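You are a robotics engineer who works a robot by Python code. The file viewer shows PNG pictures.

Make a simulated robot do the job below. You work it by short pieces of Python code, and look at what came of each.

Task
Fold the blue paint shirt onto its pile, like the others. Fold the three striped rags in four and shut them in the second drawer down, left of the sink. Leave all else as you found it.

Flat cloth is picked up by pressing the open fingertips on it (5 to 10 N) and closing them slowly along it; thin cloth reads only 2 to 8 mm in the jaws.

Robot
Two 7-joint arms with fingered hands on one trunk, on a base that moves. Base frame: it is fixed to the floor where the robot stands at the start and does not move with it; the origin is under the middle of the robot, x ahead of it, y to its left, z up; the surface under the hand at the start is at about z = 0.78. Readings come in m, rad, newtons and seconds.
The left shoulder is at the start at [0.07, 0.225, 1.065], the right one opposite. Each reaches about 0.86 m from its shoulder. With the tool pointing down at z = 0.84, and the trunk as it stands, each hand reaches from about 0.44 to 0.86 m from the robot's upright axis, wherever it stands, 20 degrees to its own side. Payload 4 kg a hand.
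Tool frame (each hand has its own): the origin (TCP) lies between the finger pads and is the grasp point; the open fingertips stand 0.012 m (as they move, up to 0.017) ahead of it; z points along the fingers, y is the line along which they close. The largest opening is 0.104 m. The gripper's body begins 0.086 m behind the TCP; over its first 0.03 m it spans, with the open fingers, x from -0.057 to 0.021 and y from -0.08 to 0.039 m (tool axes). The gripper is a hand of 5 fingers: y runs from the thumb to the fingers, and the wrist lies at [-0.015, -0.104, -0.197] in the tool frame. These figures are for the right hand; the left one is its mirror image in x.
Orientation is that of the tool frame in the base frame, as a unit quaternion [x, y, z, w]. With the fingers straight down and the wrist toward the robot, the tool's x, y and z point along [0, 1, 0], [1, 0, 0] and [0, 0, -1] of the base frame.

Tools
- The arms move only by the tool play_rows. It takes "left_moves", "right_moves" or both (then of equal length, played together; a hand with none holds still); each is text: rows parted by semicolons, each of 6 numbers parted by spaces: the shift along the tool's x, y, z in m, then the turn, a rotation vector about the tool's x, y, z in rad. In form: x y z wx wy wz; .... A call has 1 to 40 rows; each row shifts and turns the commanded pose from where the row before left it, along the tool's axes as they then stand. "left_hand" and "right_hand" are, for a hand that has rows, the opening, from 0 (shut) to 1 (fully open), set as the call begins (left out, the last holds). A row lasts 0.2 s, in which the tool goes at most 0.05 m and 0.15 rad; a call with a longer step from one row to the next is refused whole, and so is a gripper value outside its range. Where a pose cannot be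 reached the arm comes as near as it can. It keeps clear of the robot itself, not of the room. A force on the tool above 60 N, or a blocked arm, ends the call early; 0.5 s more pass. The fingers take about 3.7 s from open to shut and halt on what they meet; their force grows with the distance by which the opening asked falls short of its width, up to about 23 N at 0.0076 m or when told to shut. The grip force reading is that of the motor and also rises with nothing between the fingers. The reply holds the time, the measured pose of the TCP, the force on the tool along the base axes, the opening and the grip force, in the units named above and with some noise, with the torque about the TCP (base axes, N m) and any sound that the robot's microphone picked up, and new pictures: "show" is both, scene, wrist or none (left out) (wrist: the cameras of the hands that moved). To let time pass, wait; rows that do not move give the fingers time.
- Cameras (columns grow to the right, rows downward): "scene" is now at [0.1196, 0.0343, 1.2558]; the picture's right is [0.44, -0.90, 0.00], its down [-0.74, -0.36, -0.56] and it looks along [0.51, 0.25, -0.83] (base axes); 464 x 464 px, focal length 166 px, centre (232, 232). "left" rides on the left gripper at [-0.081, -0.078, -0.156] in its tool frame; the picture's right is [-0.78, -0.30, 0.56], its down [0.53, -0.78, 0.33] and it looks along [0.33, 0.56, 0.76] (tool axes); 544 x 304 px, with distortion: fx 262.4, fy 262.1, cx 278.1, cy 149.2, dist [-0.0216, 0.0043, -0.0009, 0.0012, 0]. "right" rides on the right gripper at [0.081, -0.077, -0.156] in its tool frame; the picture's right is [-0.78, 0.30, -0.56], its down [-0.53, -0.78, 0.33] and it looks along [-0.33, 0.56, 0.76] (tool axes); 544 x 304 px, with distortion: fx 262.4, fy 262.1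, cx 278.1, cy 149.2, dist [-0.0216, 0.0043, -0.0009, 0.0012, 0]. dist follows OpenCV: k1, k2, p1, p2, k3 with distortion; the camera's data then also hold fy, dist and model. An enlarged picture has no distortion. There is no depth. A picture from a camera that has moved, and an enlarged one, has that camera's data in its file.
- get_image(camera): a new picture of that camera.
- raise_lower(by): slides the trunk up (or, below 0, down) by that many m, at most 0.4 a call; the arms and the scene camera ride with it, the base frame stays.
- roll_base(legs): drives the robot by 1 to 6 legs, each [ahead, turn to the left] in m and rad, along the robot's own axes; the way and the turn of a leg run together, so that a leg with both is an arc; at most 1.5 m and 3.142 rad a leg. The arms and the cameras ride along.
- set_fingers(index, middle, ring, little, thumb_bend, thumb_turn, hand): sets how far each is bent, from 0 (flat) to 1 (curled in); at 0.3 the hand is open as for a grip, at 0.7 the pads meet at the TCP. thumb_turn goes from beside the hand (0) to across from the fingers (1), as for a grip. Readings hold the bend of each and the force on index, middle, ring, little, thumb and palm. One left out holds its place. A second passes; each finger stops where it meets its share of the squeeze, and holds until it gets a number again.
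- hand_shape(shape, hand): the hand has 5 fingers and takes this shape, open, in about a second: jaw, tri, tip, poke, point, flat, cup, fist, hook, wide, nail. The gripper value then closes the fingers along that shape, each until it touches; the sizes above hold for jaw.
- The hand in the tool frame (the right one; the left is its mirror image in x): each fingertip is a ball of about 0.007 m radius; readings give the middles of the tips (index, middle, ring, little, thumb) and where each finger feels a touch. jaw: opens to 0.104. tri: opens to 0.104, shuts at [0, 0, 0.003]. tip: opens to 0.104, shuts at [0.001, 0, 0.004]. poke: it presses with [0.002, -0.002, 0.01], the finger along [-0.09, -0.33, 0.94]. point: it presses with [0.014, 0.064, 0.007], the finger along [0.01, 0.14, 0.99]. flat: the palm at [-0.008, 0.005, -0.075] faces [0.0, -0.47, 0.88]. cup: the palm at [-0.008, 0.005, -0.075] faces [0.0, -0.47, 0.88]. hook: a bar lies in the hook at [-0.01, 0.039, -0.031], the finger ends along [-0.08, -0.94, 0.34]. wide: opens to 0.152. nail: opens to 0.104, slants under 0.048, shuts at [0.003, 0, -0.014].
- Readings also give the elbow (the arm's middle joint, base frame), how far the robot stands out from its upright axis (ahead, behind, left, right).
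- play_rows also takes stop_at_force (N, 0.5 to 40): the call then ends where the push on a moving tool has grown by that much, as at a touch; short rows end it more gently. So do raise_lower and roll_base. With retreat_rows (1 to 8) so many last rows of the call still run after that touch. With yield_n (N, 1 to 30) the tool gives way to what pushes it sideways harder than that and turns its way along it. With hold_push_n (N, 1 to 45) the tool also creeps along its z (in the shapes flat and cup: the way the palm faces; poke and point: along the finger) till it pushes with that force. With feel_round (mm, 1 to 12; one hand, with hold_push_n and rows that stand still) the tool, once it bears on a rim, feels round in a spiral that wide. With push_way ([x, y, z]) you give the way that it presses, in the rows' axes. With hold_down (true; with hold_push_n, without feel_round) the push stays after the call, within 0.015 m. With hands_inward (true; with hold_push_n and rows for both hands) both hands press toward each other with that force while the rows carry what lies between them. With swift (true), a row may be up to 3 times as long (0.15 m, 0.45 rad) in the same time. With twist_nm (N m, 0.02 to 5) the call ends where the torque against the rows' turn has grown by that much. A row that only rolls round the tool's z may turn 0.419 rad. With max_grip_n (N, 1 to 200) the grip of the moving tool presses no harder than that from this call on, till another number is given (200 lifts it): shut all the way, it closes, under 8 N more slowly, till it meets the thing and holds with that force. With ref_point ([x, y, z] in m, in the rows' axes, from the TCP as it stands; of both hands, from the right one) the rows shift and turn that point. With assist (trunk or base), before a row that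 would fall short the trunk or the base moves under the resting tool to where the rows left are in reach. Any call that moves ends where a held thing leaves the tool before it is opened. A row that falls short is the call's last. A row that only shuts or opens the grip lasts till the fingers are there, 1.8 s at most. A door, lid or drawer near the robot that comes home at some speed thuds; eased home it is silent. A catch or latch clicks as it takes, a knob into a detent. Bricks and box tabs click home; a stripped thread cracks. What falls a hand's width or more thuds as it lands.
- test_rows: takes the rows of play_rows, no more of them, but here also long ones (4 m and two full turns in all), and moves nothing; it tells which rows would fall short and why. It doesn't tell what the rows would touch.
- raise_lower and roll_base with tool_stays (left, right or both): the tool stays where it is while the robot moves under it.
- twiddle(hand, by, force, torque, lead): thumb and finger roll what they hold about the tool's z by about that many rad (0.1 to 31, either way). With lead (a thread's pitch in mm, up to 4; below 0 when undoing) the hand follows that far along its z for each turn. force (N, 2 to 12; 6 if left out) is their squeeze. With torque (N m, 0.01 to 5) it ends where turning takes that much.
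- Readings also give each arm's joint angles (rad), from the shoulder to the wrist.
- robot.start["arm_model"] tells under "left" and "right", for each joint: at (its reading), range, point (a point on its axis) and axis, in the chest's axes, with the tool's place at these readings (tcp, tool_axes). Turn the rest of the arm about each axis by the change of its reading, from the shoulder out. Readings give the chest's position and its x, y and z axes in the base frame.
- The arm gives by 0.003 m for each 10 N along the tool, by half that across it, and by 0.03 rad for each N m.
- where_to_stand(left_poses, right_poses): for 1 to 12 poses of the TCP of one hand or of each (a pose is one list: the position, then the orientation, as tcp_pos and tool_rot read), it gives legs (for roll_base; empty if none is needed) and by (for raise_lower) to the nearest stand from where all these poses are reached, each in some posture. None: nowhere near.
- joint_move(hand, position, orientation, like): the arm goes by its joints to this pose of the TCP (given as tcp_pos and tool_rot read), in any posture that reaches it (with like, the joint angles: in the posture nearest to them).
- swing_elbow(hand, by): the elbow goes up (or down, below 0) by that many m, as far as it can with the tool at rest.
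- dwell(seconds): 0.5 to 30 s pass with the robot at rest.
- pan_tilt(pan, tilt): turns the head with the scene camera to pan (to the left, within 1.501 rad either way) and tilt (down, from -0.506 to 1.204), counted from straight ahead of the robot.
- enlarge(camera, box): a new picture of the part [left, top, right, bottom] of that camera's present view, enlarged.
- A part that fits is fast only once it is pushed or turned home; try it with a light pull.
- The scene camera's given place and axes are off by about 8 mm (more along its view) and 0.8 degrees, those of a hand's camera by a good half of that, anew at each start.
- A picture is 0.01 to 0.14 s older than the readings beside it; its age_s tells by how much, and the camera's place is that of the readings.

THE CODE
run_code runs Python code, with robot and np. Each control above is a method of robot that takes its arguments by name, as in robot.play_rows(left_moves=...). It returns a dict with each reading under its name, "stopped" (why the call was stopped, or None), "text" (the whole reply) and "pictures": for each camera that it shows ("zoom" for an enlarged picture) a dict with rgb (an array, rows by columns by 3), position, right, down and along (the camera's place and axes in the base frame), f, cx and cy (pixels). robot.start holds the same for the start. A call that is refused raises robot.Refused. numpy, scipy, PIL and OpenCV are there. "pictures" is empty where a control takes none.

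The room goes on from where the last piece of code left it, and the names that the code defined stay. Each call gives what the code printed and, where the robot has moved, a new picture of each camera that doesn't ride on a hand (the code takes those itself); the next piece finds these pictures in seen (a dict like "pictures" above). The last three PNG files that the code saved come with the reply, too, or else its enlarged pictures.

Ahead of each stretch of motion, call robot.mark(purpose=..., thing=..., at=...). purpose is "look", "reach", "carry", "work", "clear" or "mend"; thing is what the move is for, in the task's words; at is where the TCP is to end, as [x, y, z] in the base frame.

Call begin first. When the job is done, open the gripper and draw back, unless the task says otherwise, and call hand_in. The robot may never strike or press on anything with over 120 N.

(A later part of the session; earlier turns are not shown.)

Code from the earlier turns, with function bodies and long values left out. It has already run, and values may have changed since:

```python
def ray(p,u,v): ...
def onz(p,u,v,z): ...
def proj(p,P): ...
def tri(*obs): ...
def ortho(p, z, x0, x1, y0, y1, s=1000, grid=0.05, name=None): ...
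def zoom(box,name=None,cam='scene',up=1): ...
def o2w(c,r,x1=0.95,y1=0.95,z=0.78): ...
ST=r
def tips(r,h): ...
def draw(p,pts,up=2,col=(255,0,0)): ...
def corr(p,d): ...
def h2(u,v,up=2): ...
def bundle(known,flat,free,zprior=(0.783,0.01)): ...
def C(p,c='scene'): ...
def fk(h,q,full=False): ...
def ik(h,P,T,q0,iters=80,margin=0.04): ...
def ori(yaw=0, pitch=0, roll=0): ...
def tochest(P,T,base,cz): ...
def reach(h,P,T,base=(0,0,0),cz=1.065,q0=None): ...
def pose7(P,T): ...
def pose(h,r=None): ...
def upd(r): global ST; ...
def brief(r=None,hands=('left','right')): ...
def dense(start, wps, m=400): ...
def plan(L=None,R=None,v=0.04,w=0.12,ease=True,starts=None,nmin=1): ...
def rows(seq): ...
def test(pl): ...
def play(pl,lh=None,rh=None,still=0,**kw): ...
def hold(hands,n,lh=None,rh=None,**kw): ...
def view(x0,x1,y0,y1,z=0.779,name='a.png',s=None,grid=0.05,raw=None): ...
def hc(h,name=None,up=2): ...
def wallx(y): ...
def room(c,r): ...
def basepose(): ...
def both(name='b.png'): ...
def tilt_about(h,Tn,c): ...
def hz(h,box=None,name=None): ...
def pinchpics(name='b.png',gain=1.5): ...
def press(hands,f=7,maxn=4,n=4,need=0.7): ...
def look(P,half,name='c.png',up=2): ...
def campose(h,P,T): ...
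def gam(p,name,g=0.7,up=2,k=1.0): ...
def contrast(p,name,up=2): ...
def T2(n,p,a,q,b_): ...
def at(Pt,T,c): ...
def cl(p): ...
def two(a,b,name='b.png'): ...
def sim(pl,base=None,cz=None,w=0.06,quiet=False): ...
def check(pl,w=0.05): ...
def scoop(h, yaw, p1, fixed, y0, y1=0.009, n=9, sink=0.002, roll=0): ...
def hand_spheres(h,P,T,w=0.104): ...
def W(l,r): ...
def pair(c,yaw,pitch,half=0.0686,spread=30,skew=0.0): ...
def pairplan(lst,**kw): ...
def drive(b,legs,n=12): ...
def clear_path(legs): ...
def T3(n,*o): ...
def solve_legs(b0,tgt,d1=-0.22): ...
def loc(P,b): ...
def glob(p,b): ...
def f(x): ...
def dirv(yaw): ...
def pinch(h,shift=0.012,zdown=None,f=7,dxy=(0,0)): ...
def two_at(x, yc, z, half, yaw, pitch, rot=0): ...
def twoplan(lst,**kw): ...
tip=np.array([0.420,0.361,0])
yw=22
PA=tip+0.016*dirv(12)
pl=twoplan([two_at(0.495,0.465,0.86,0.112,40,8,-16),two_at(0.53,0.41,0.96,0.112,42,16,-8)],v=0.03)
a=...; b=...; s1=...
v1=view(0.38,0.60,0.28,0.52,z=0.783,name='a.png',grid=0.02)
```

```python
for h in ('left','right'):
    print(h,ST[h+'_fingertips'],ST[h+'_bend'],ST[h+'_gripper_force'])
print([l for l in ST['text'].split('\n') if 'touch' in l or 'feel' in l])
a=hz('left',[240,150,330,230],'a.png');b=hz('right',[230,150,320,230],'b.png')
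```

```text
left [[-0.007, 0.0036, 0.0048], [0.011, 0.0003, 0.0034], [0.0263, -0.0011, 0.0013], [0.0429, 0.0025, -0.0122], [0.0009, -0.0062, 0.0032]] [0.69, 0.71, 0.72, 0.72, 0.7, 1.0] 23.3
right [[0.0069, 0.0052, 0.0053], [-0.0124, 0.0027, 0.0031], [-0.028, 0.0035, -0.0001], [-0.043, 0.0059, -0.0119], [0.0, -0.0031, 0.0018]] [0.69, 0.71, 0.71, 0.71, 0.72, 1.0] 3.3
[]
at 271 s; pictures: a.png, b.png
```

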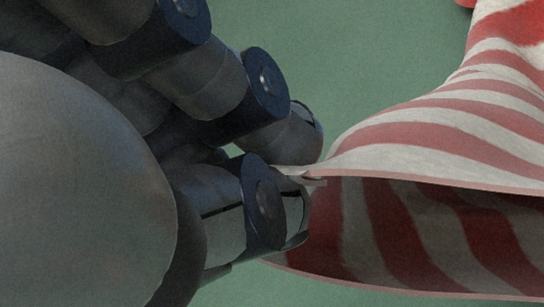

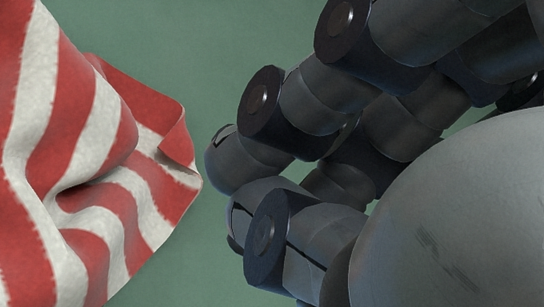

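```python
tip=np.array([0.414,0.374,0]);yw=22
PA=tip+0.004*dirv(13)+0.029*dirv(17)
pl=plan(R=[(PA+[0.02,-0.035,0.87],ori(yw+5,6)),(PA+[0,-0.003,0.83],ori(yw,3)),(PA+[0,0,0.799],ori(yw,3))],
        L=[(np.array([0.543,0.55,0.91]),ori(-49,12)),(np.array([0.54,0.562,0.888]),ori(-48,10)),(np.array([0.54,0.565,0.88]),ori(-48,10))],v=0.03)
if check(pl,w=W(0.0,0.044)):
    robot.mark(purpose='mend',thing='red striped rag',at=[float(PA[0]),float(PA[1]),0.794])
    play(pl,rh=0.42);brief(hands=('right',))
    press(['right'],f=8);brief(hands=('right',))
    hz('right',[200,120,360,260],'b.png')
    print(np.round(tips(ST,'right'),4),ST['right_fingertips'])
```

```text
left err 0.0003 at 5/8 {'wall': (0.369, 3, 5), 'shelf': (0.181, 0, 7), 'tips': (0.085, 8, 3), 'table': (0.126, 8, 4)} q end [ 1.55  1.11 -1.95  2.01  1.36 -0.39  0.03]
right err 0.0001 at 2/8 {'wall': (0.411, 0, 5), 'shelf': (0.22, 0, 5), 'tips': (0.003, 8, 3), 'table': (0.042, 8, 4)} q end [ 0.99  0.46 -1.73  2.19  0.21 -1.5   1.52]
hands apart 0.129 at row 6 (12,12)
8 rows: ['every row is in reach']
t 273.1 stopped: None | base [0.0691, 0.3462, 0.096] chest [0.0684, 0.35, 1.1781]
  right [0.4469 0.3832 0.7985] z [ 0.05  0.02 -1.  ] y [0.93 0.37 0.06] F [0.5, -1.7, 1.6] w 0.0437 g 0.1 ff [0.1, 0.0, 0.0, 0.0, 0.0, 0.1] q [ 0.99  0.46 -1.73  2.19  0.2  -1.51  1.52] elb [0.422, 0.026, 1.008]
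  >> ["left joints allow a turn about the tool's z of: [0.0, 0.0]", "right joints allow a turn about the tool's z of: [1.396, -1.396]", 'stops so far: 1']
t 274.2 stopped: None | base [0.0691, 0.3462, 0.096] chest [0.0683, 0.3497, 1.1782]
  right [0.4473 0.3833 0.7946] z [ 0.05  0.02 -1.  ] y [0.93 0.37 0.06] F [-0.1, -0.6, 6.1] w 0.0437 g 0.1 ff [0.1, 0.0, 0.1, 0.0, 0.0, 0.0] q [ 0.98  0.46 -1.74  2.18  0.19 -1.5   1.52] elb [0.421, 0.026, 1.007]
  >> ["right joints allow a turn about the tool's z of: [0.698, -1.396]", 'stops so far: 1']
[[0.4723 0.3995 0.7928]
 [0.478  0.3839 0.792 ]
 [0.4839 0.3685 0.7962]
 [0.4915 0.3543 0.8089]
 [0.4192 0.3716 0.7903]] [[0.0057, 0.0291, 0.0035], [-0.0109, 0.0285, 0.0043], [-0.0274, 0.0285, 0.0001], [-0.0434, 0.031, -0.0124], [-0.0004, -0.0306, 0.0026]]
at 274 s; pictures: scene, b.png
```

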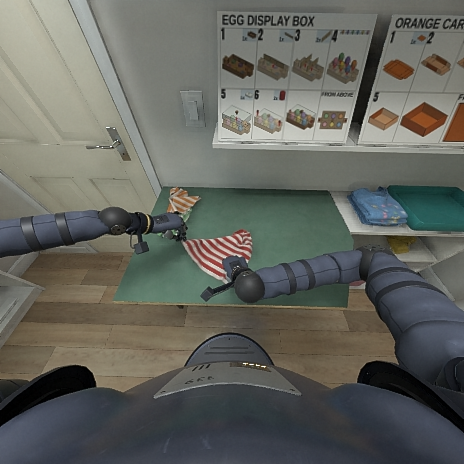

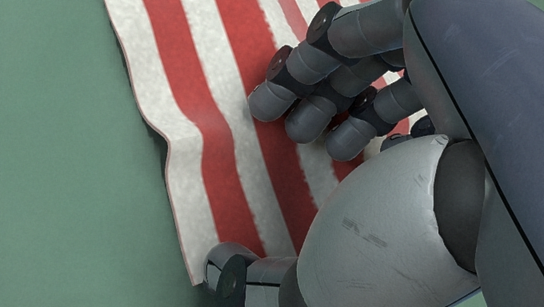

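```python
pl=scoop('right',22,11,'fingers',0.029,y1=0.006,n=8,sink=0.0025)
play(pl,rh=0,still=2);brief(hands=('right',))
print(ST['right_fingertips'],ST['right_bend'])
_=hz('right',[200,120,360,260],'b.png')
```

```text
t 276.7 stopped: None | base [0.0693, 0.3462, 0.096] chest [0.0687, 0.3499, 1.1779]
  right [0.4681 0.3915 0.7915] z [ 0.17  0.07 -0.98] y [0.91 0.37 0.18] F [0.7, -1.7, 3.8] w 0.0 g 22.6 ff [0.1, 0.0, 0.0, 0.0, 0.1, 0.0] q [ 0.96  0.47 -1.77  2.14  0.02 -1.45  1.55] elb [0.416, 0.025, 1.0]
  >> ["right joints allow a turn about the tool's z of: [1.222, -1.571]", 'stops so far: 1']
[[0.0063, -0.0037, 0.002], [-0.011, -0.0048, 0.0014], [-0.0269, -0.0003, -0.0001], [-0.0423, 0.0015, -0.0126], [-0.0006, -0.0096, -0.0005]] [0.72, 0.73, 0.72, 0.72, 0.62, 1.0]
at 277 s; pictures: scene, b.png
```

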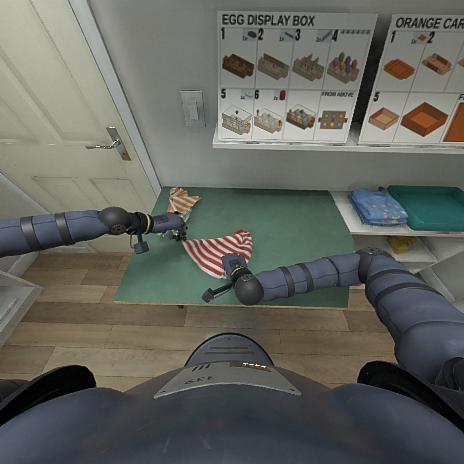

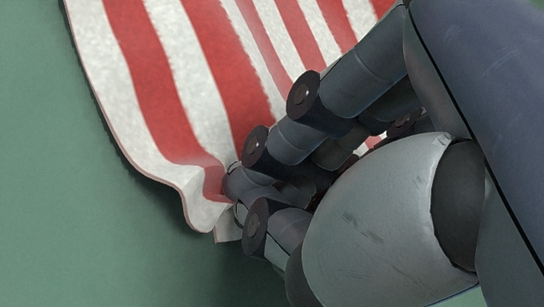

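```python
pl=twoplan([two_at(0.51,0.475,0.875,0.102,38,10,-15),two_at(0.54,0.42,0.96,0.105,42,17,-7)],v=0.03)
if check(pl,w=W(0,0)):
    robot.mark(purpose='work',thing='red striped rag',at=[0.553,0.524,0.96])
    play(pl);brief()
    s1=look([0.55,0.41,0.88],0.2,'c.png');a,b=both('d.png')
```

```text
left err 0.0003 at 7/9 {'wall': (0.364, 9, 5), 'shelf': (0.177, 9, 7), 'tips': (0.08, 3, 3), 'table': (0.121, 3, 4)} q end [ 1.64  1.09 -1.86  2.09  1.39 -0.42  0.12]
right err 0.0002 at 6/9 {'wall': (0.407, 9, 5), 'shelf': (0.214, 9, 7), 'tips': (-0.004, 0, 3), 'table': (0.038, 0, 4)} q end [ 1.3   0.92 -1.52  2.41  0.49 -1.1   1.18]
hands apart 0.133 at row 3 (4,4)
9 rows: ['every row is in reach']
t 277.9 stopped: stopped in row 3 (right hand): the held thing left the tool; the commanded pose is now the measured one | base [0.0691, 0.3462, 0.096] chest [0.0684, 0.3497, 1.1784]
  left [0.5367 0.5733 0.8756] z [ 0.11 -0.14 -0.98] y [ 0.62 -0.77  0.18] F [0.6, -1.7, 0.8] w 0.0 g 23.0 ff [0.0, 0.1, 0.1, 0.1, 0.0, 0.0] q [ 1.53  1.13 -1.94  1.99  1.56 -0.39 -0.22] elb [0.247, 0.884, 1.165]
  right [0.4774 0.3824 0.8523] z [ 0.17  0.07 -0.98] y [0.91 0.38 0.18] F [-0.6, -1.1, 1.2] w 0.0 g 17.2 ff [0.0, 0.1, 0.0, 0.1, 0.1, 0.0] q [ 1.07  0.51 -1.68  2.26  0.18 -1.51  1.49] elb [0.431, 0.014, 1.033]
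  >> ["left joints allow a turn about the tool's z of: [0.0, 0.0]", "right joints allow a turn about the tool's z of: [0.524, -1.396]", 'stops so far: 1', 'stopped in row 3 (right hand): the held thing left the tool; the commanded pose is now the measured one']
at 278 s; pictures: scene, c.png, d.png
```

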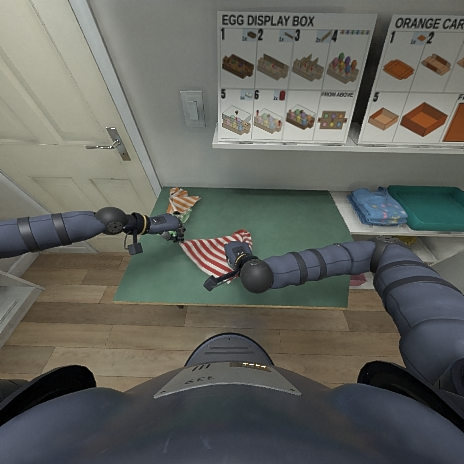

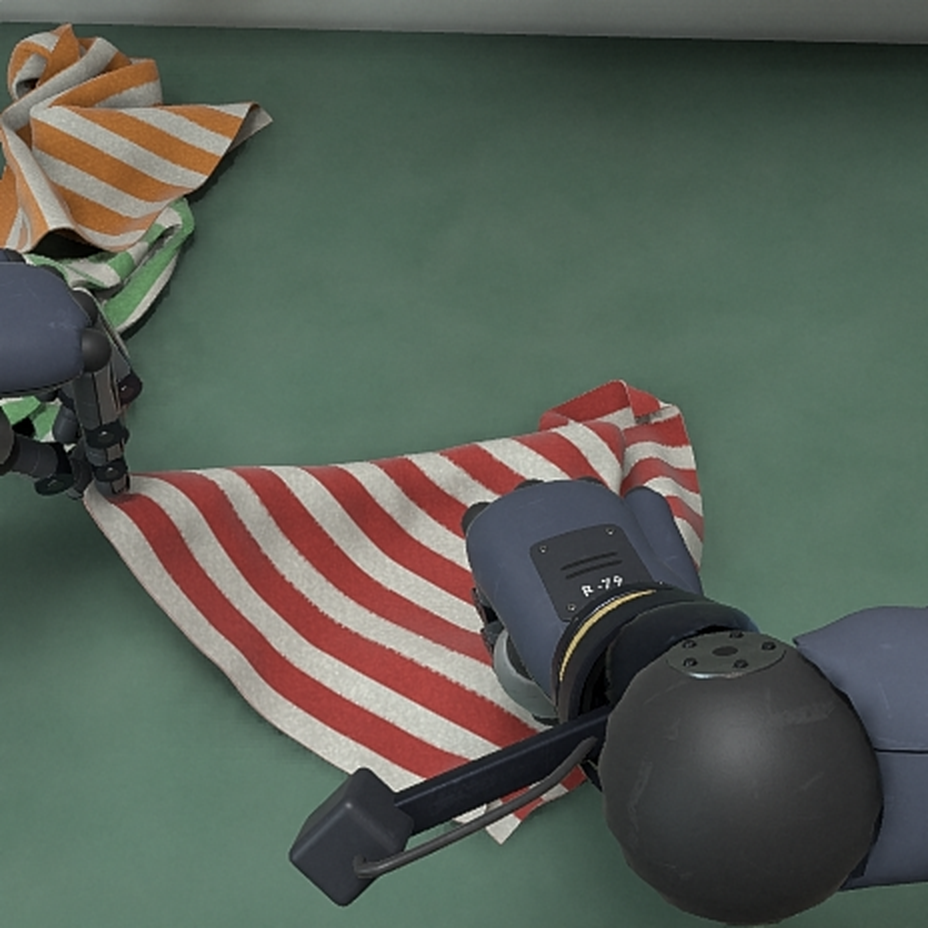

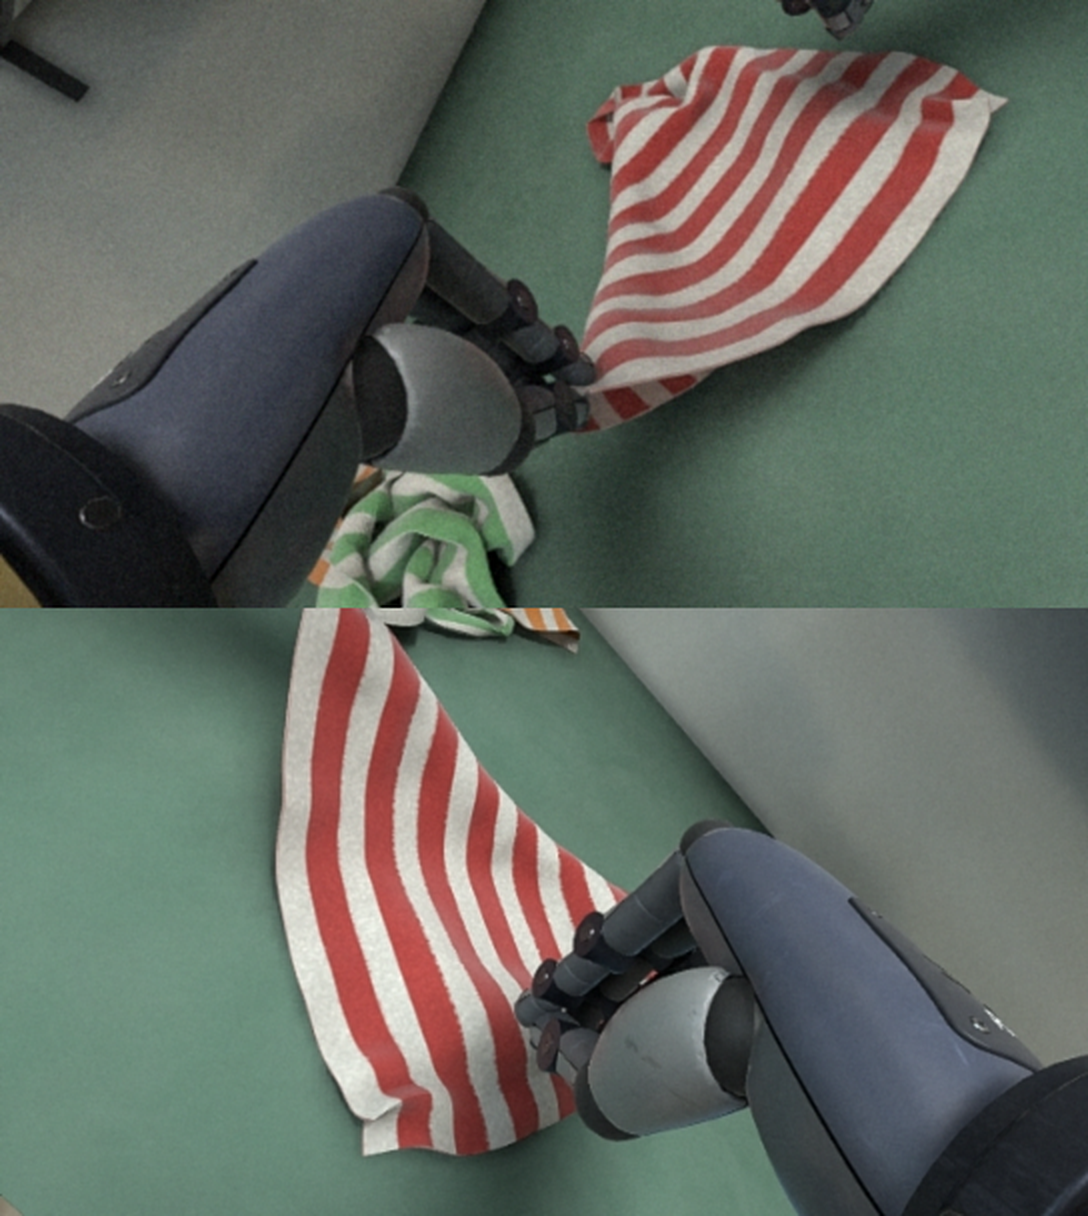

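```python
robot.mark(purpose='mend',thing='red striped rag',at=[0.51,0.56,0.975])
upd(robot.roll_base(legs=[[-0.12,0]],tool_stays='left'));brief()
pl=plan(L=[(np.array([0.51,0.56,0.975]),ori(-48,16))],R=[(np.array([0.385,0.36,0.86]),ori(22,24))],v=0.03)
if check(pl,w=W(0,0.044)):
    play(pl,rh=0.42,still=3);brief()
    s1=look([0.46,0.42,0.82],0.12,'c.png');b=hz('right',[120,60,380,280],'b.png');a=hz('left',[360,60,544,260],'a.png')
```

```text
t 281.0 stopped: None | base [-0.0521, 0.3352, 0.093] chest [-0.0513, 0.3386, 1.1776]
  left [0.5364 0.574  0.8755] z [ 0.11 -0.14 -0.98] y [ 0.62 -0.77  0.18] F [-2.0, -1.6, 1.2] w 0.0 g 23.1 ff [0.1, 0.0, 0.0, 0.0, 0.0, 0.0] q [ 1.42  0.87 -1.74  1.5   1.98 -0.55 -0.67] elb [0.198, 0.829, 1.141]
  right [0.3577 0.3718 0.8522] z [ 0.17  0.07 -0.98] y [0.91 0.38 0.18] F [1.7, -2.4, 2.2] w 0.0 g 3.0 ff [0.0, 0.0, 0.0, 0.0, 0.0, 0.0] q [ 1.07  0.51 -1.68  2.27  0.18 -1.52  1.49] elb [0.3121, 0.003, 1.032]
  >> ['stops so far: 1']
left err 0.0002 at 3/5 {'wall': (0.374, 0, 5), 'shelf': (0.221, 3, 7), 'tips': (0.08, 0, 3), 'table': (0.122, 0, 4)} q end [ 1.62  1.01 -1.77  1.76  1.87 -0.52 -0.38]
right err 0.0003 at 5/5 {'wall': (0.549, 5, 5), 'shelf': (0.386, 5, 5), 'tips': (0.054, 3, 3), 'table': (0.1, 5, 8)} q end [ 1.03  0.58 -1.76  2.28 -0.15 -1.45  1.57]
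hands apart 0.191 at row 4 (0,4)
5 rows: ['every row is in reach']
t 282.7 stopped: None | base [-0.052, 0.3352, 0.093] chest [-0.0514, 0.3385, 1.1784]
  left [0.5097 0.5595 0.975 ] z [ 0.18 -0.2  -0.96] y [ 0.64 -0.71  0.27] F [0.6, -1.2, -0.2] w 0.0 g 23.1 ff [0.0, 0.1, 0.0, 0.0, 0.0, 0.0] q [ 1.62  1.01 -1.77  1.76  1.87 -0.52 -0.37] elb [0.163, 0.855, 1.184]
  right [0.3847 0.36   0.8596] z [ 0.38  0.15 -0.91] y [0.85 0.34 0.41] F [0.9, -3.0, 1.0] w 0.0422 g 0.0 ff [0.0, 0.0, 0.0, 0.1, 0.0, 0.0] q [ 1.02  0.58 -1.75  2.27 -0.16 -1.45  1.56] elb [0.295, -0.021, 1.025]
  >> ["left joints allow a turn about the tool's z of: [2.793, 0.0]", "right joints allow a turn about the tool's z of: [1.222, -1.745]", 'stops so far: 1']
at 283 s; pictures: scene, c.png, b.png, a.png
```

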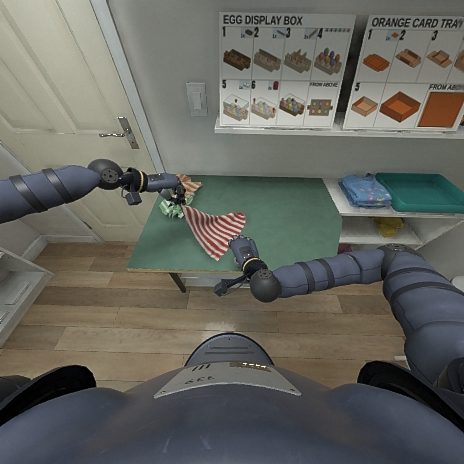

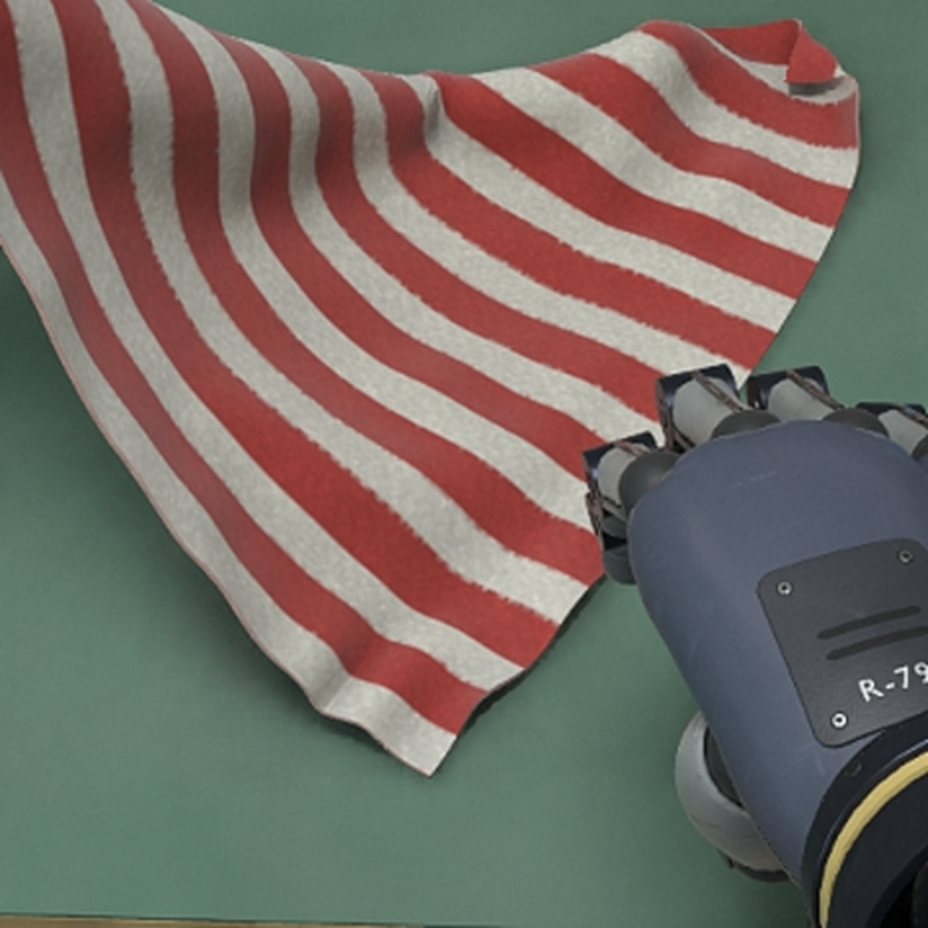

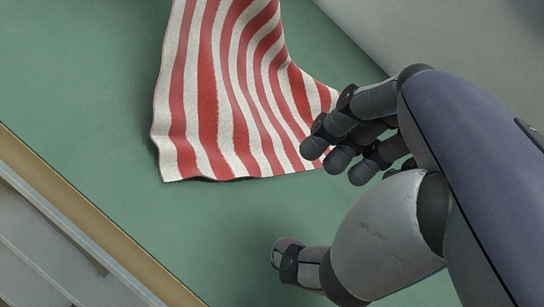

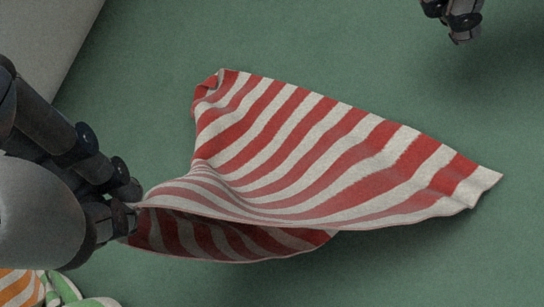

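```python
def curve3(p,pts,q,poly,upp=2,upq=1):
    poly=np.array(poly,float);d=np.vstack([np.linspace(poly[i],poly[i+1],40) for i in range(len(poly)-1)])
    out=[]
    for uv in pts:
        best=None
        for w in d:
            X,e=tri((p,*h2(*uv,up=upp)),(q,*(h2(*w,up=upq) if upq!=1 else w)))
            if best is None or e[0]<best[1]: best=(X,e[0],w)
        out.append(best[0]);print(uv,best[0],best[1],np.round(best[2]))
    return np.array(out)
E=curve3(s1,[(431,776),(370,735),(318,708),(270,655),(225,595),(165,522),(100,425)],b,[(165,183),(159,165),(158,150),(150,135),(153,115),(155,95),(161,60),(167,25),(173,0)])
E2=curve3(s1,[(431,776),(318,708),(225,595),(165,522)],a,[(503,175),(485,192),(472,207),(440,216),(400,225),(340,230),(280,229)])
print('D edge',np.round(onz(a,338,232,0.785),3),np.round(onz(a,310,250,0.787),3))
```

```text
(431, 776) [0.3878 0.4244 0.7879] 0.0 [164. 181.]
(370, 735) [0.395  0.4407 0.7937] 0.0 [158. 152.]
(318, 708) [0.3987 0.4542 0.7989] 0.0 [151. 130.]
(270, 655) [0.4034 0.4656 0.8157] 0.0 [155.  98.]
(225, 595) [0.4152 0.4782 0.8234] 0.0 [159.  71.]
(165, 522) [0.421  0.4915 0.846 ] 0.0 [166.  29.]
(100, 425) [0.4462 0.5122 0.8493] 0.0003 [173.   0.]
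(431, 776) [0.4149 0.4307 0.736 ] 0.0005 [472. 207.]
(318, 708) [0.4076 0.455  0.7872] 0.0027 [472. 207.]
(225, 595) [0.3973 0.4713 0.8534] 0.0 [490. 187.]
(165, 522) [0.4194 0.4908 0.8487] 0.0 [430. 218.]
D edge [0.482 0.487 0.785] [0.496 0.506 0.787]
at 283 s; pictures: none, as the robot has not moved
```

```python
print(onz(s1,*h2(431,776),0.783),onz(b,165,183,0.783),onz(a,503,175,0.783))
s1=look([0.45,0.46,0.82],0.11,'c.png');b=hz('right',[140,60,300,220],'b.png');a=hz('left',[410,110,544,240],'a.png')
print(a['position'],b['position'],s1['position'])
```

```text
[0.3903 0.425  0.783 ] [0.3914 0.4243 0.783 ] [0.3978 0.4265 0.783 ]
[0.3774 0.5934 1.0979] [0.2326 0.3854 0.971 ] [0.0858 0.3505 1.3782]
at 283 s; pictures: c.png, b.png, a.png
```

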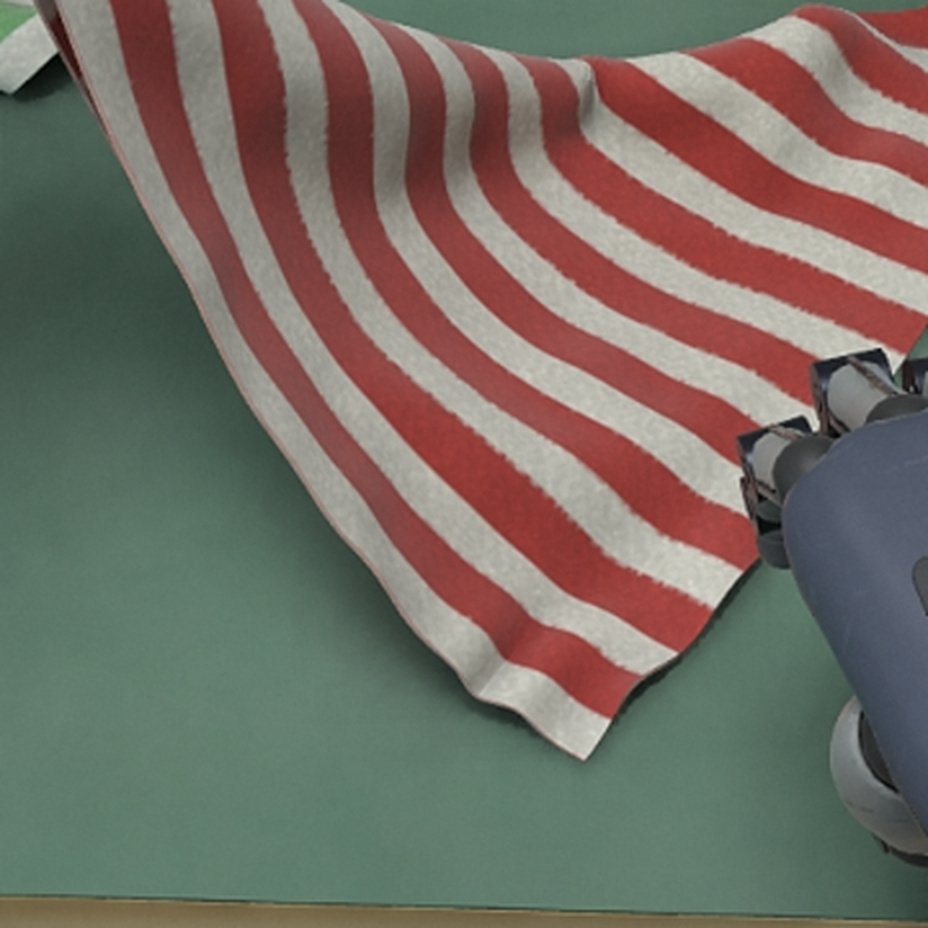

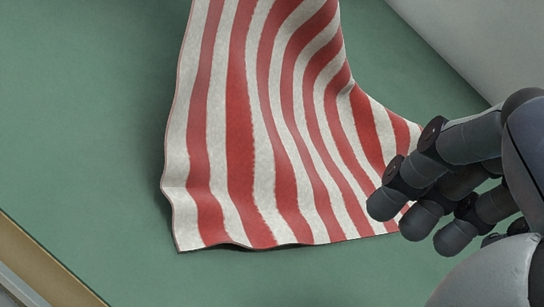

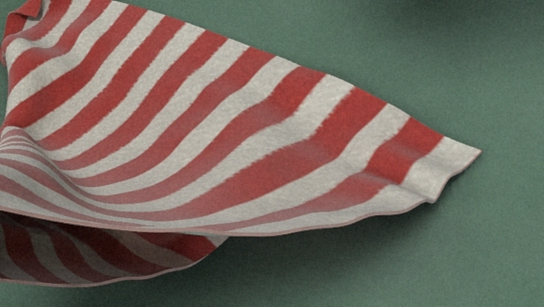

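```python
T3('kink',(s1,(475,696)),(b,(2*161,2*186)),(a,(2*432,2*203)))
T3('tip',(s1,(585,760)),(b,(2*178,2*254)),(a,(2*482,2*151)))
cth=[0,-0.039,0.003];Tq=ori(14,44)
pl=plan(R=[at([0.362,0.42,0.835],ori(18,36),cth),at([0.378,0.474,0.803],Tq,cth),at([0.390,0.480,0.7935],Tq,cth)],v=0.025,w=0.08)
pl2=plan(R=[at([0.418,0.468,0.792],Tq,cth),at([0.424,0.448,0.792],Tq,cth)],v=0.012,starts={'right':pl['right'][-1]})
if check({'right':pl['right']+pl2['right'][1:]},w=W(0,0.062)):
    robot.mark(purpose='mend',thing='red striped rag',at=[0.45,0.455,0.817])
    play(pl,rh=0.6);brief(hands=('right',))
    print(np.round(tips(ST,'right'),4))
    s1=look([0.43,0.46,0.82],0.10,'c.png');b=hz('right',[200,100,360,260],'b.png');a=hz('left',[410,110,544,260],'a.png')
```

```text
kink [0.408  0.4555 0.7856] [0.0027, 0.0009, 0.0029]
tip [0.3956 0.4252 0.7768] [0.002, 0.0011, 0.003]
right err 0.0003 at 10/14 {'wall': (0.488, 14, 1), 'shelf': (0.36, 14, 5), 'tips': (0.002, 14, 3), 'table': (0.029, 11, 8)} q end [ 0.9   0.22 -1.82  1.74 -0.58 -1.51  1.78]
hands apart 0.107 at row 11 (0,4)
14 rows: ['every row is in reach']
t 284.7 stopped: None | base [-0.052, 0.3352, 0.093] chest [-0.0512, 0.3385, 1.1782]
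  right [0.4158 0.4867 0.8235] z [ 0.67  0.17 -0.72] y [0.7  0.17 0.69] F [1.8, -0.2, 2.3] w 0.0619 g 0.1 ff [0.0, 0.1, 0.1, 0.0, 0.0, 0.0] q [ 0.86  0.11 -1.83  1.72 -0.6  -1.59  1.74] elb [0.286, 0.126, 0.958]
  >> ["right joints allow a turn about the tool's z of: [1.047, -2.269]", 'stops so far: 1']
[[0.4441 0.4999 0.8462]
 [0.4479 0.4829 0.8474]
 [0.45   0.4662 0.8504]
 [0.4466 0.4498 0.8605]
 [0.3906 0.4802 0.7944]]
at 285 s; pictures: scene, c.png, b.png, a.png
```

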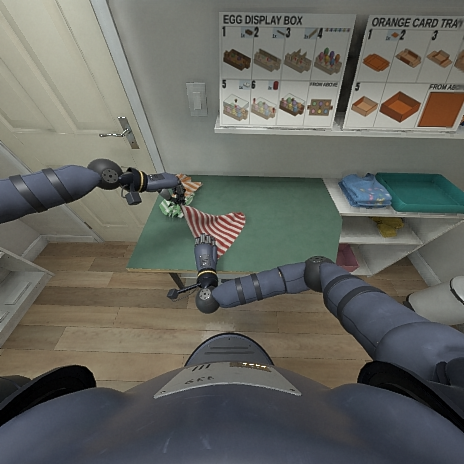

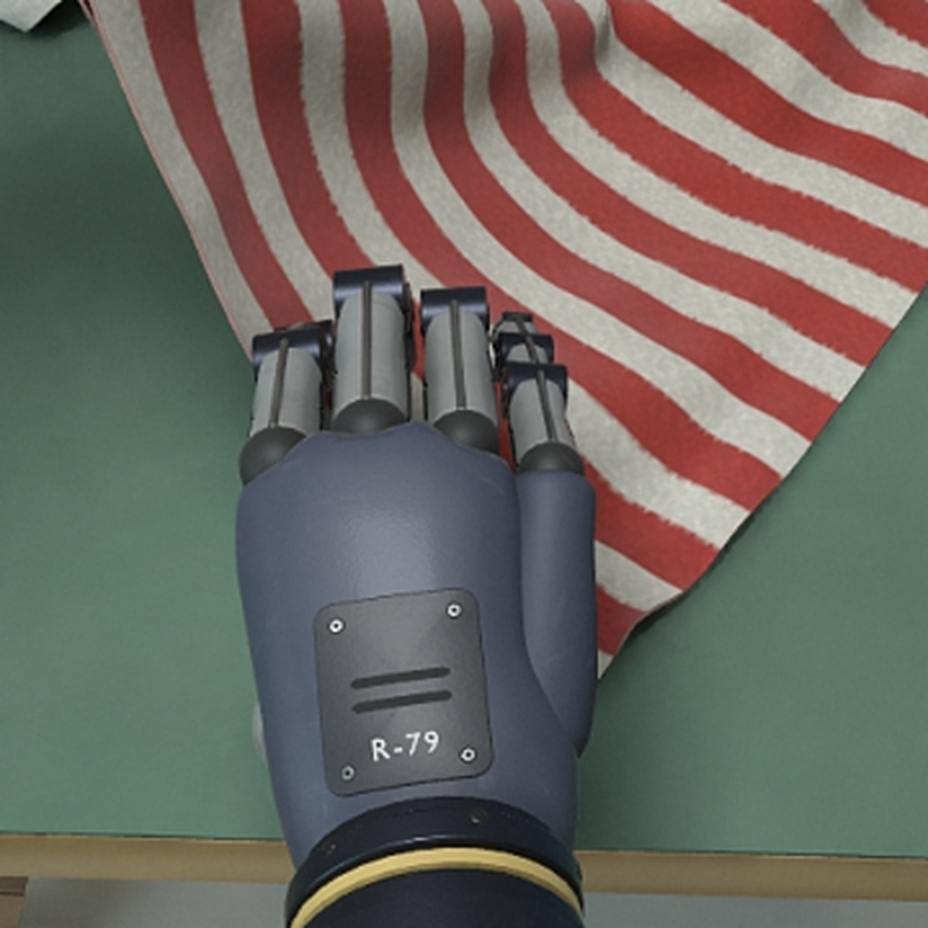

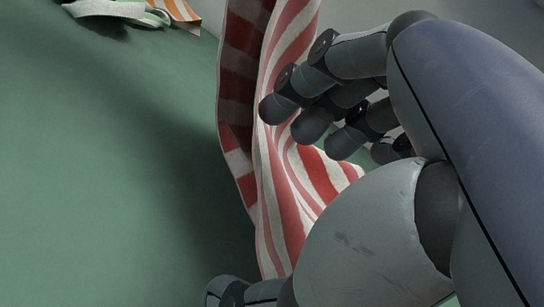

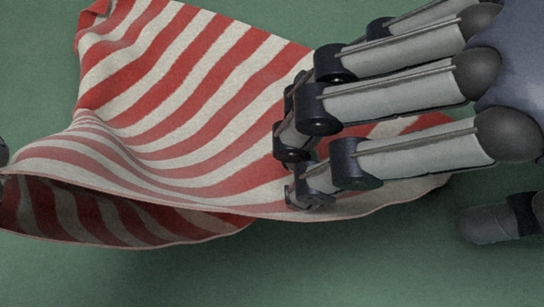

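```python
pl2=plan(R=[at([0.418,0.480,0.7915],Tq,cth),at([0.432,0.466,0.7915],Tq,cth),at([0.429,0.449,0.7915],Tq,cth)],v=0.012)
if check(pl2,w=W(0,0.062)):
    play(pl2);brief(hands=('right',))
    print(np.round(tips(ST,'right'),4))
    b=hz('right',[200,120,360,300],'b.png');a=hz('left',[410,110,544,260],'a.png')
```

```text
right err 0.0002 at 5/7 {'wall': (0.479, 5, 1), 'shelf': (0.353, 5, 5), 'tips': (0.001, 3, 3), 'table': (0.029, 7, 8)} q end [ 0.9   0.22 -1.81  1.72 -0.58 -1.49  1.79]
hands apart 0.101 at row 4 (0,4)
7 rows: ['every row is in reach']
t 286.5 stopped: None | base [-0.052, 0.3352, 0.093] chest [-0.0513, 0.3386, 1.1776]
  right [0.4547 0.4544 0.8206] z [ 0.67  0.17 -0.72] y [0.7  0.17 0.69] F [1.4, -2.1, 0.9] w 0.0619 g 0.0 ff [0.0, 0.0, 0.0, 0.1, 0.0, 0.0] q [ 0.9   0.22 -1.81  1.73 -0.58 -1.49  1.78] elb [0.297, 0.092, 0.972]
  >> ["right joints allow a turn about the tool's z of: [1.396, -2.094]", 'stops so far: 1']
[[0.483  0.4676 0.8433]
 [0.4868 0.4506 0.8445]
 [0.4889 0.4339 0.8475]
 [0.4855 0.4175 0.8576]
 [0.4295 0.4479 0.7915]]
at 287 s; pictures: scene, b.png, a.png
```

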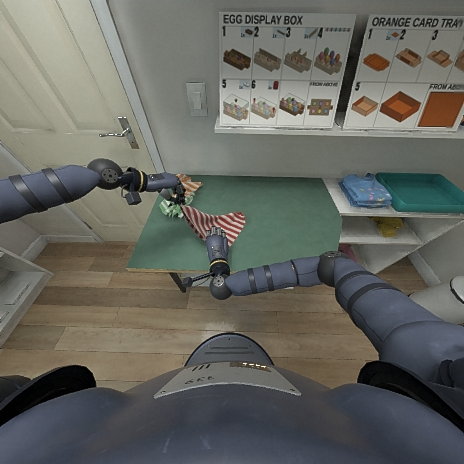

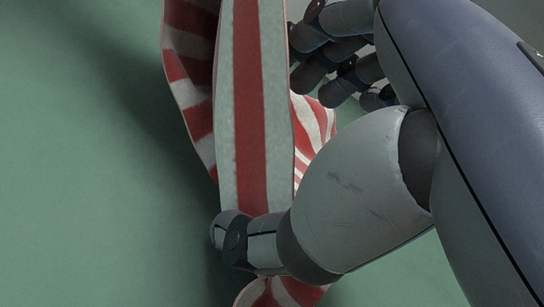

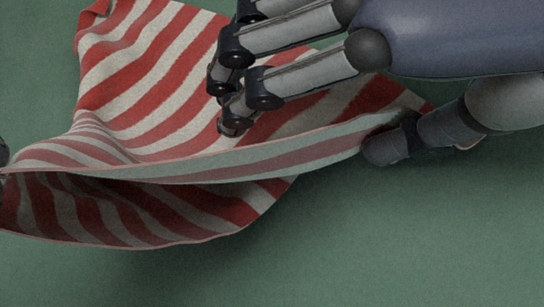

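```python
E=curve3(b,[(293,200),(294,150),(289,90)],a,[(405,113),(350,122),(280,138),(200,155),(140,166)],upp=1)
F_=curve3(b,[(220,205),(215,150),(216,60)],a,[(365,152),(330,165),(290,175),(220,183),(140,184)],upp=1)
b=hz('right',[200,200,330,304],'b.png');a=hz('left',[490,130,544,220],'a.png');s1=look([0.42,0.43,0.80],0.06,'c.png')
```

```text
(293, 200) [0.4244 0.4393 0.8184] 0.0004 [405. 113.]
(294, 150) [0.4273 0.4496 0.8329] 0.0 [389. 116.]
(289, 90) [0.4386 0.4623 0.8469] 0.0001 [348. 122.]
(220, 205) [0.4506 0.4523 0.7864] 0.0 [347. 159.]
(215, 150) [0.4605 0.4672 0.8008] 0.0 [314. 169.]
(216, 60) [0.48   0.4902 0.8287] 0.0 [247. 180.]
at 287 s; pictures: b.png, a.png, c.png
```

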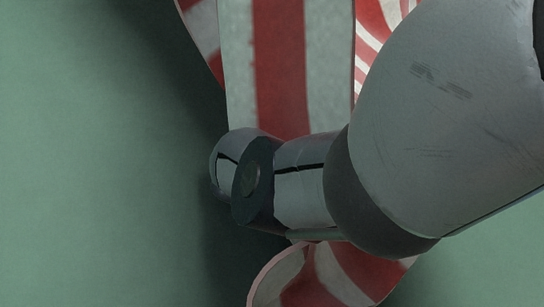

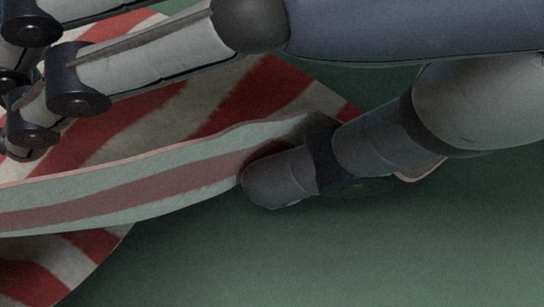

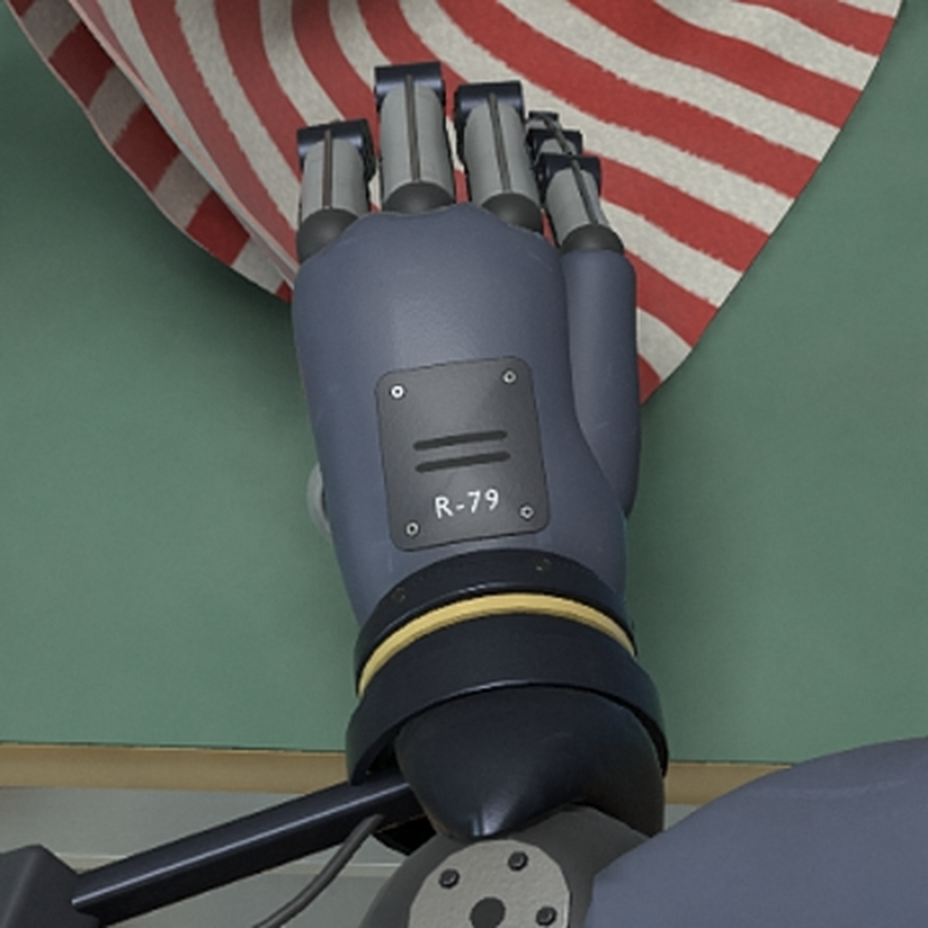

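```python
pl=scoop('right',14,36,'thumb',0.039,y1=0.005,n=11,sink=-0.004)
play(pl,rh=0,still=2);brief(hands=('right',))
print(ST['right_fingertips'],ST['right_bend'])
b=hz('right',[200,120,360,280],'b.png');a=hz('left',[440,120,544,230],'a.png')
```

```text
t 289.6 stopped: None | base [-0.052, 0.3352, 0.093] chest [-0.0513, 0.3386, 1.1782]
  right [0.432  0.4491 0.8015] z [ 0.57  0.15 -0.81] y [0.78 0.19 0.59] F [3.2, -1.2, 1.2] w 0.0 g 23.2 ff [0.0, 0.0, 0.0, 0.0, 0.1, 0.1] q [ 0.89  0.23 -1.8   1.78 -0.47 -1.5   1.75] elb [0.293, 0.088, 0.969]
  >> ["right joints allow a turn about the tool's z of: [1.396, -2.094]", 'stops so far: 1']
[[0.0058, 0.0047, 0.0057], [-0.0121, 0.0059, 0.0049], [-0.028, -0.0002, -0.0002], [-0.0433, 0.0017, -0.0127], [-0.0005, -0.0068, 0.004]] [0.69, 0.7, 0.72, 0.72, 0.7, 1.0]
at 290 s; pictures: scene, b.png, a.png
```

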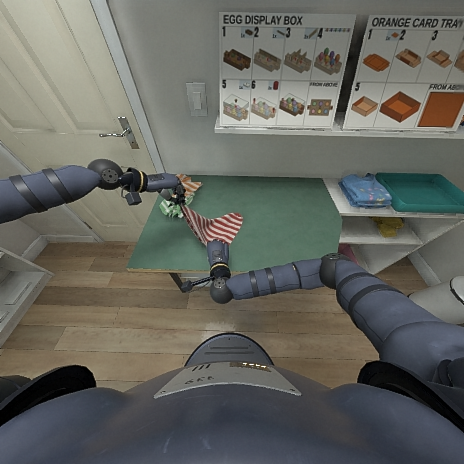

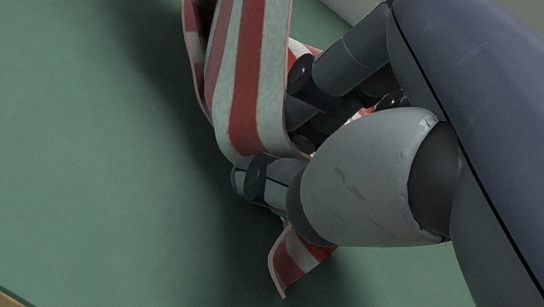

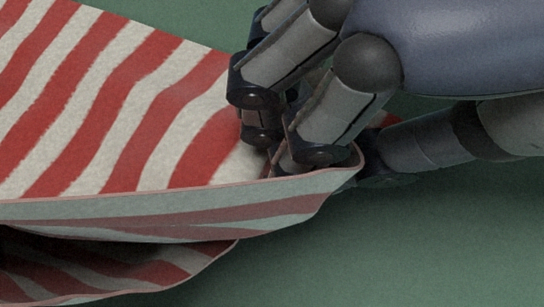

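```python
def rel(Pl,az,el,d=0.208):
    return np.array(Pl)+d*np.array([np.cos(np.radians(el))*np.cos(np.radians(az)),np.cos(np.radians(el))*np.sin(np.radians(az)),np.sin(np.radians(el))])
Ls=[np.array(x) for x in ([0.515,0.55,0.975],[0.53,0.50,1.00],[0.56,0.41,1.07],[0.585,0.30,1.115])]
Rs=[rel(Ls[0],-115,-36,0.205),rel(Ls[1],-100,-16,0.205),rel(Ls[2],-92,-4),rel(Ls[3],-90,0)]
pl=plan(L=list(zip(Ls,[ori(-48,16),ori(-46,20),ori(-45,26),ori(-45,30)])),R=list(zip(Rs,[ori(14,34),ori(16,32),ori(20,30),ori(22,30)])),v=0.03)
print(max(np.linalg.norm(a_[0]-b_[0]) for a_,b_ in zip(pl['left'][1:],pl['right'][1:])))
if check(pl,w=W(0,0)):
    robot.mark(purpose='work',thing='red striped rag',at=[0.585,0.092,1.115])
    play(pl,still=3);brief()
    s1=look([0.585,0.19,0.97],0.22,'c.png');a,b=both('d.png')
```

```text
0.2158337757327366
left err 0.0002 at 5/19 {'wall': (0.352, 19, 5), 'shelf': (0.144, 19, 5), 'tips': (0.179, 1, 3), 'table': (0.219, 0, 8)} q end [ 1.79  0.39 -1.7   1.55  1.17 -0.44  0.67]
right err 0.0003 at 15/19 {'wall': (0.378, 19, 5), 'shelf': (0.17, 19, 5), 'tips': (0.004, 0, 3), 'table': (0.02, 0, 8)} q end [ 1.7   1.31 -1.55  1.93  1.1  -0.63  0.6 ]
hands apart 0.143 at row 3 (0,4)
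19 rows: ['every row is in reach']
t 294.3 stopped: None | base [-0.052, 0.3352, 0.093] chest [-0.0513, 0.3382, 1.1775]
  left [0.584  0.2998 1.1157] z [ 0.36 -0.35 -0.87] y [ 0.61 -0.62  0.5 ] F [0.2, -0.6, -0.3] w 0.0 g 23.0 ff [0.1, 0.0, 0.0, 0.0, 0.0, 0.1] q [ 1.78  0.39 -1.68  1.56  1.16 -0.46  0.65] elb [0.292, 0.705, 1.239]
  right [0.5864 0.0932 1.1157] z [ 0.46  0.18 -0.87] y [0.8  0.32 0.5 ] F [1.5, -0.6, 1.2] w 0.0 g 22.7 ff [0.0, 0.0, 0.0, 0.0, 0.0, 0.0] q [ 1.69  1.3  -1.52  1.93  1.1  -0.64  0.6 ] elb [0.174, -0.18, 1.191]
  >> ["left joints allow a turn about the tool's z of: [0.0, -2.793]", "right joints allow a turn about the tool's z of: [2.618, -0.175]", 'stops so far: 1']
at 295 s; pictures: scene, c.png, d.png
```

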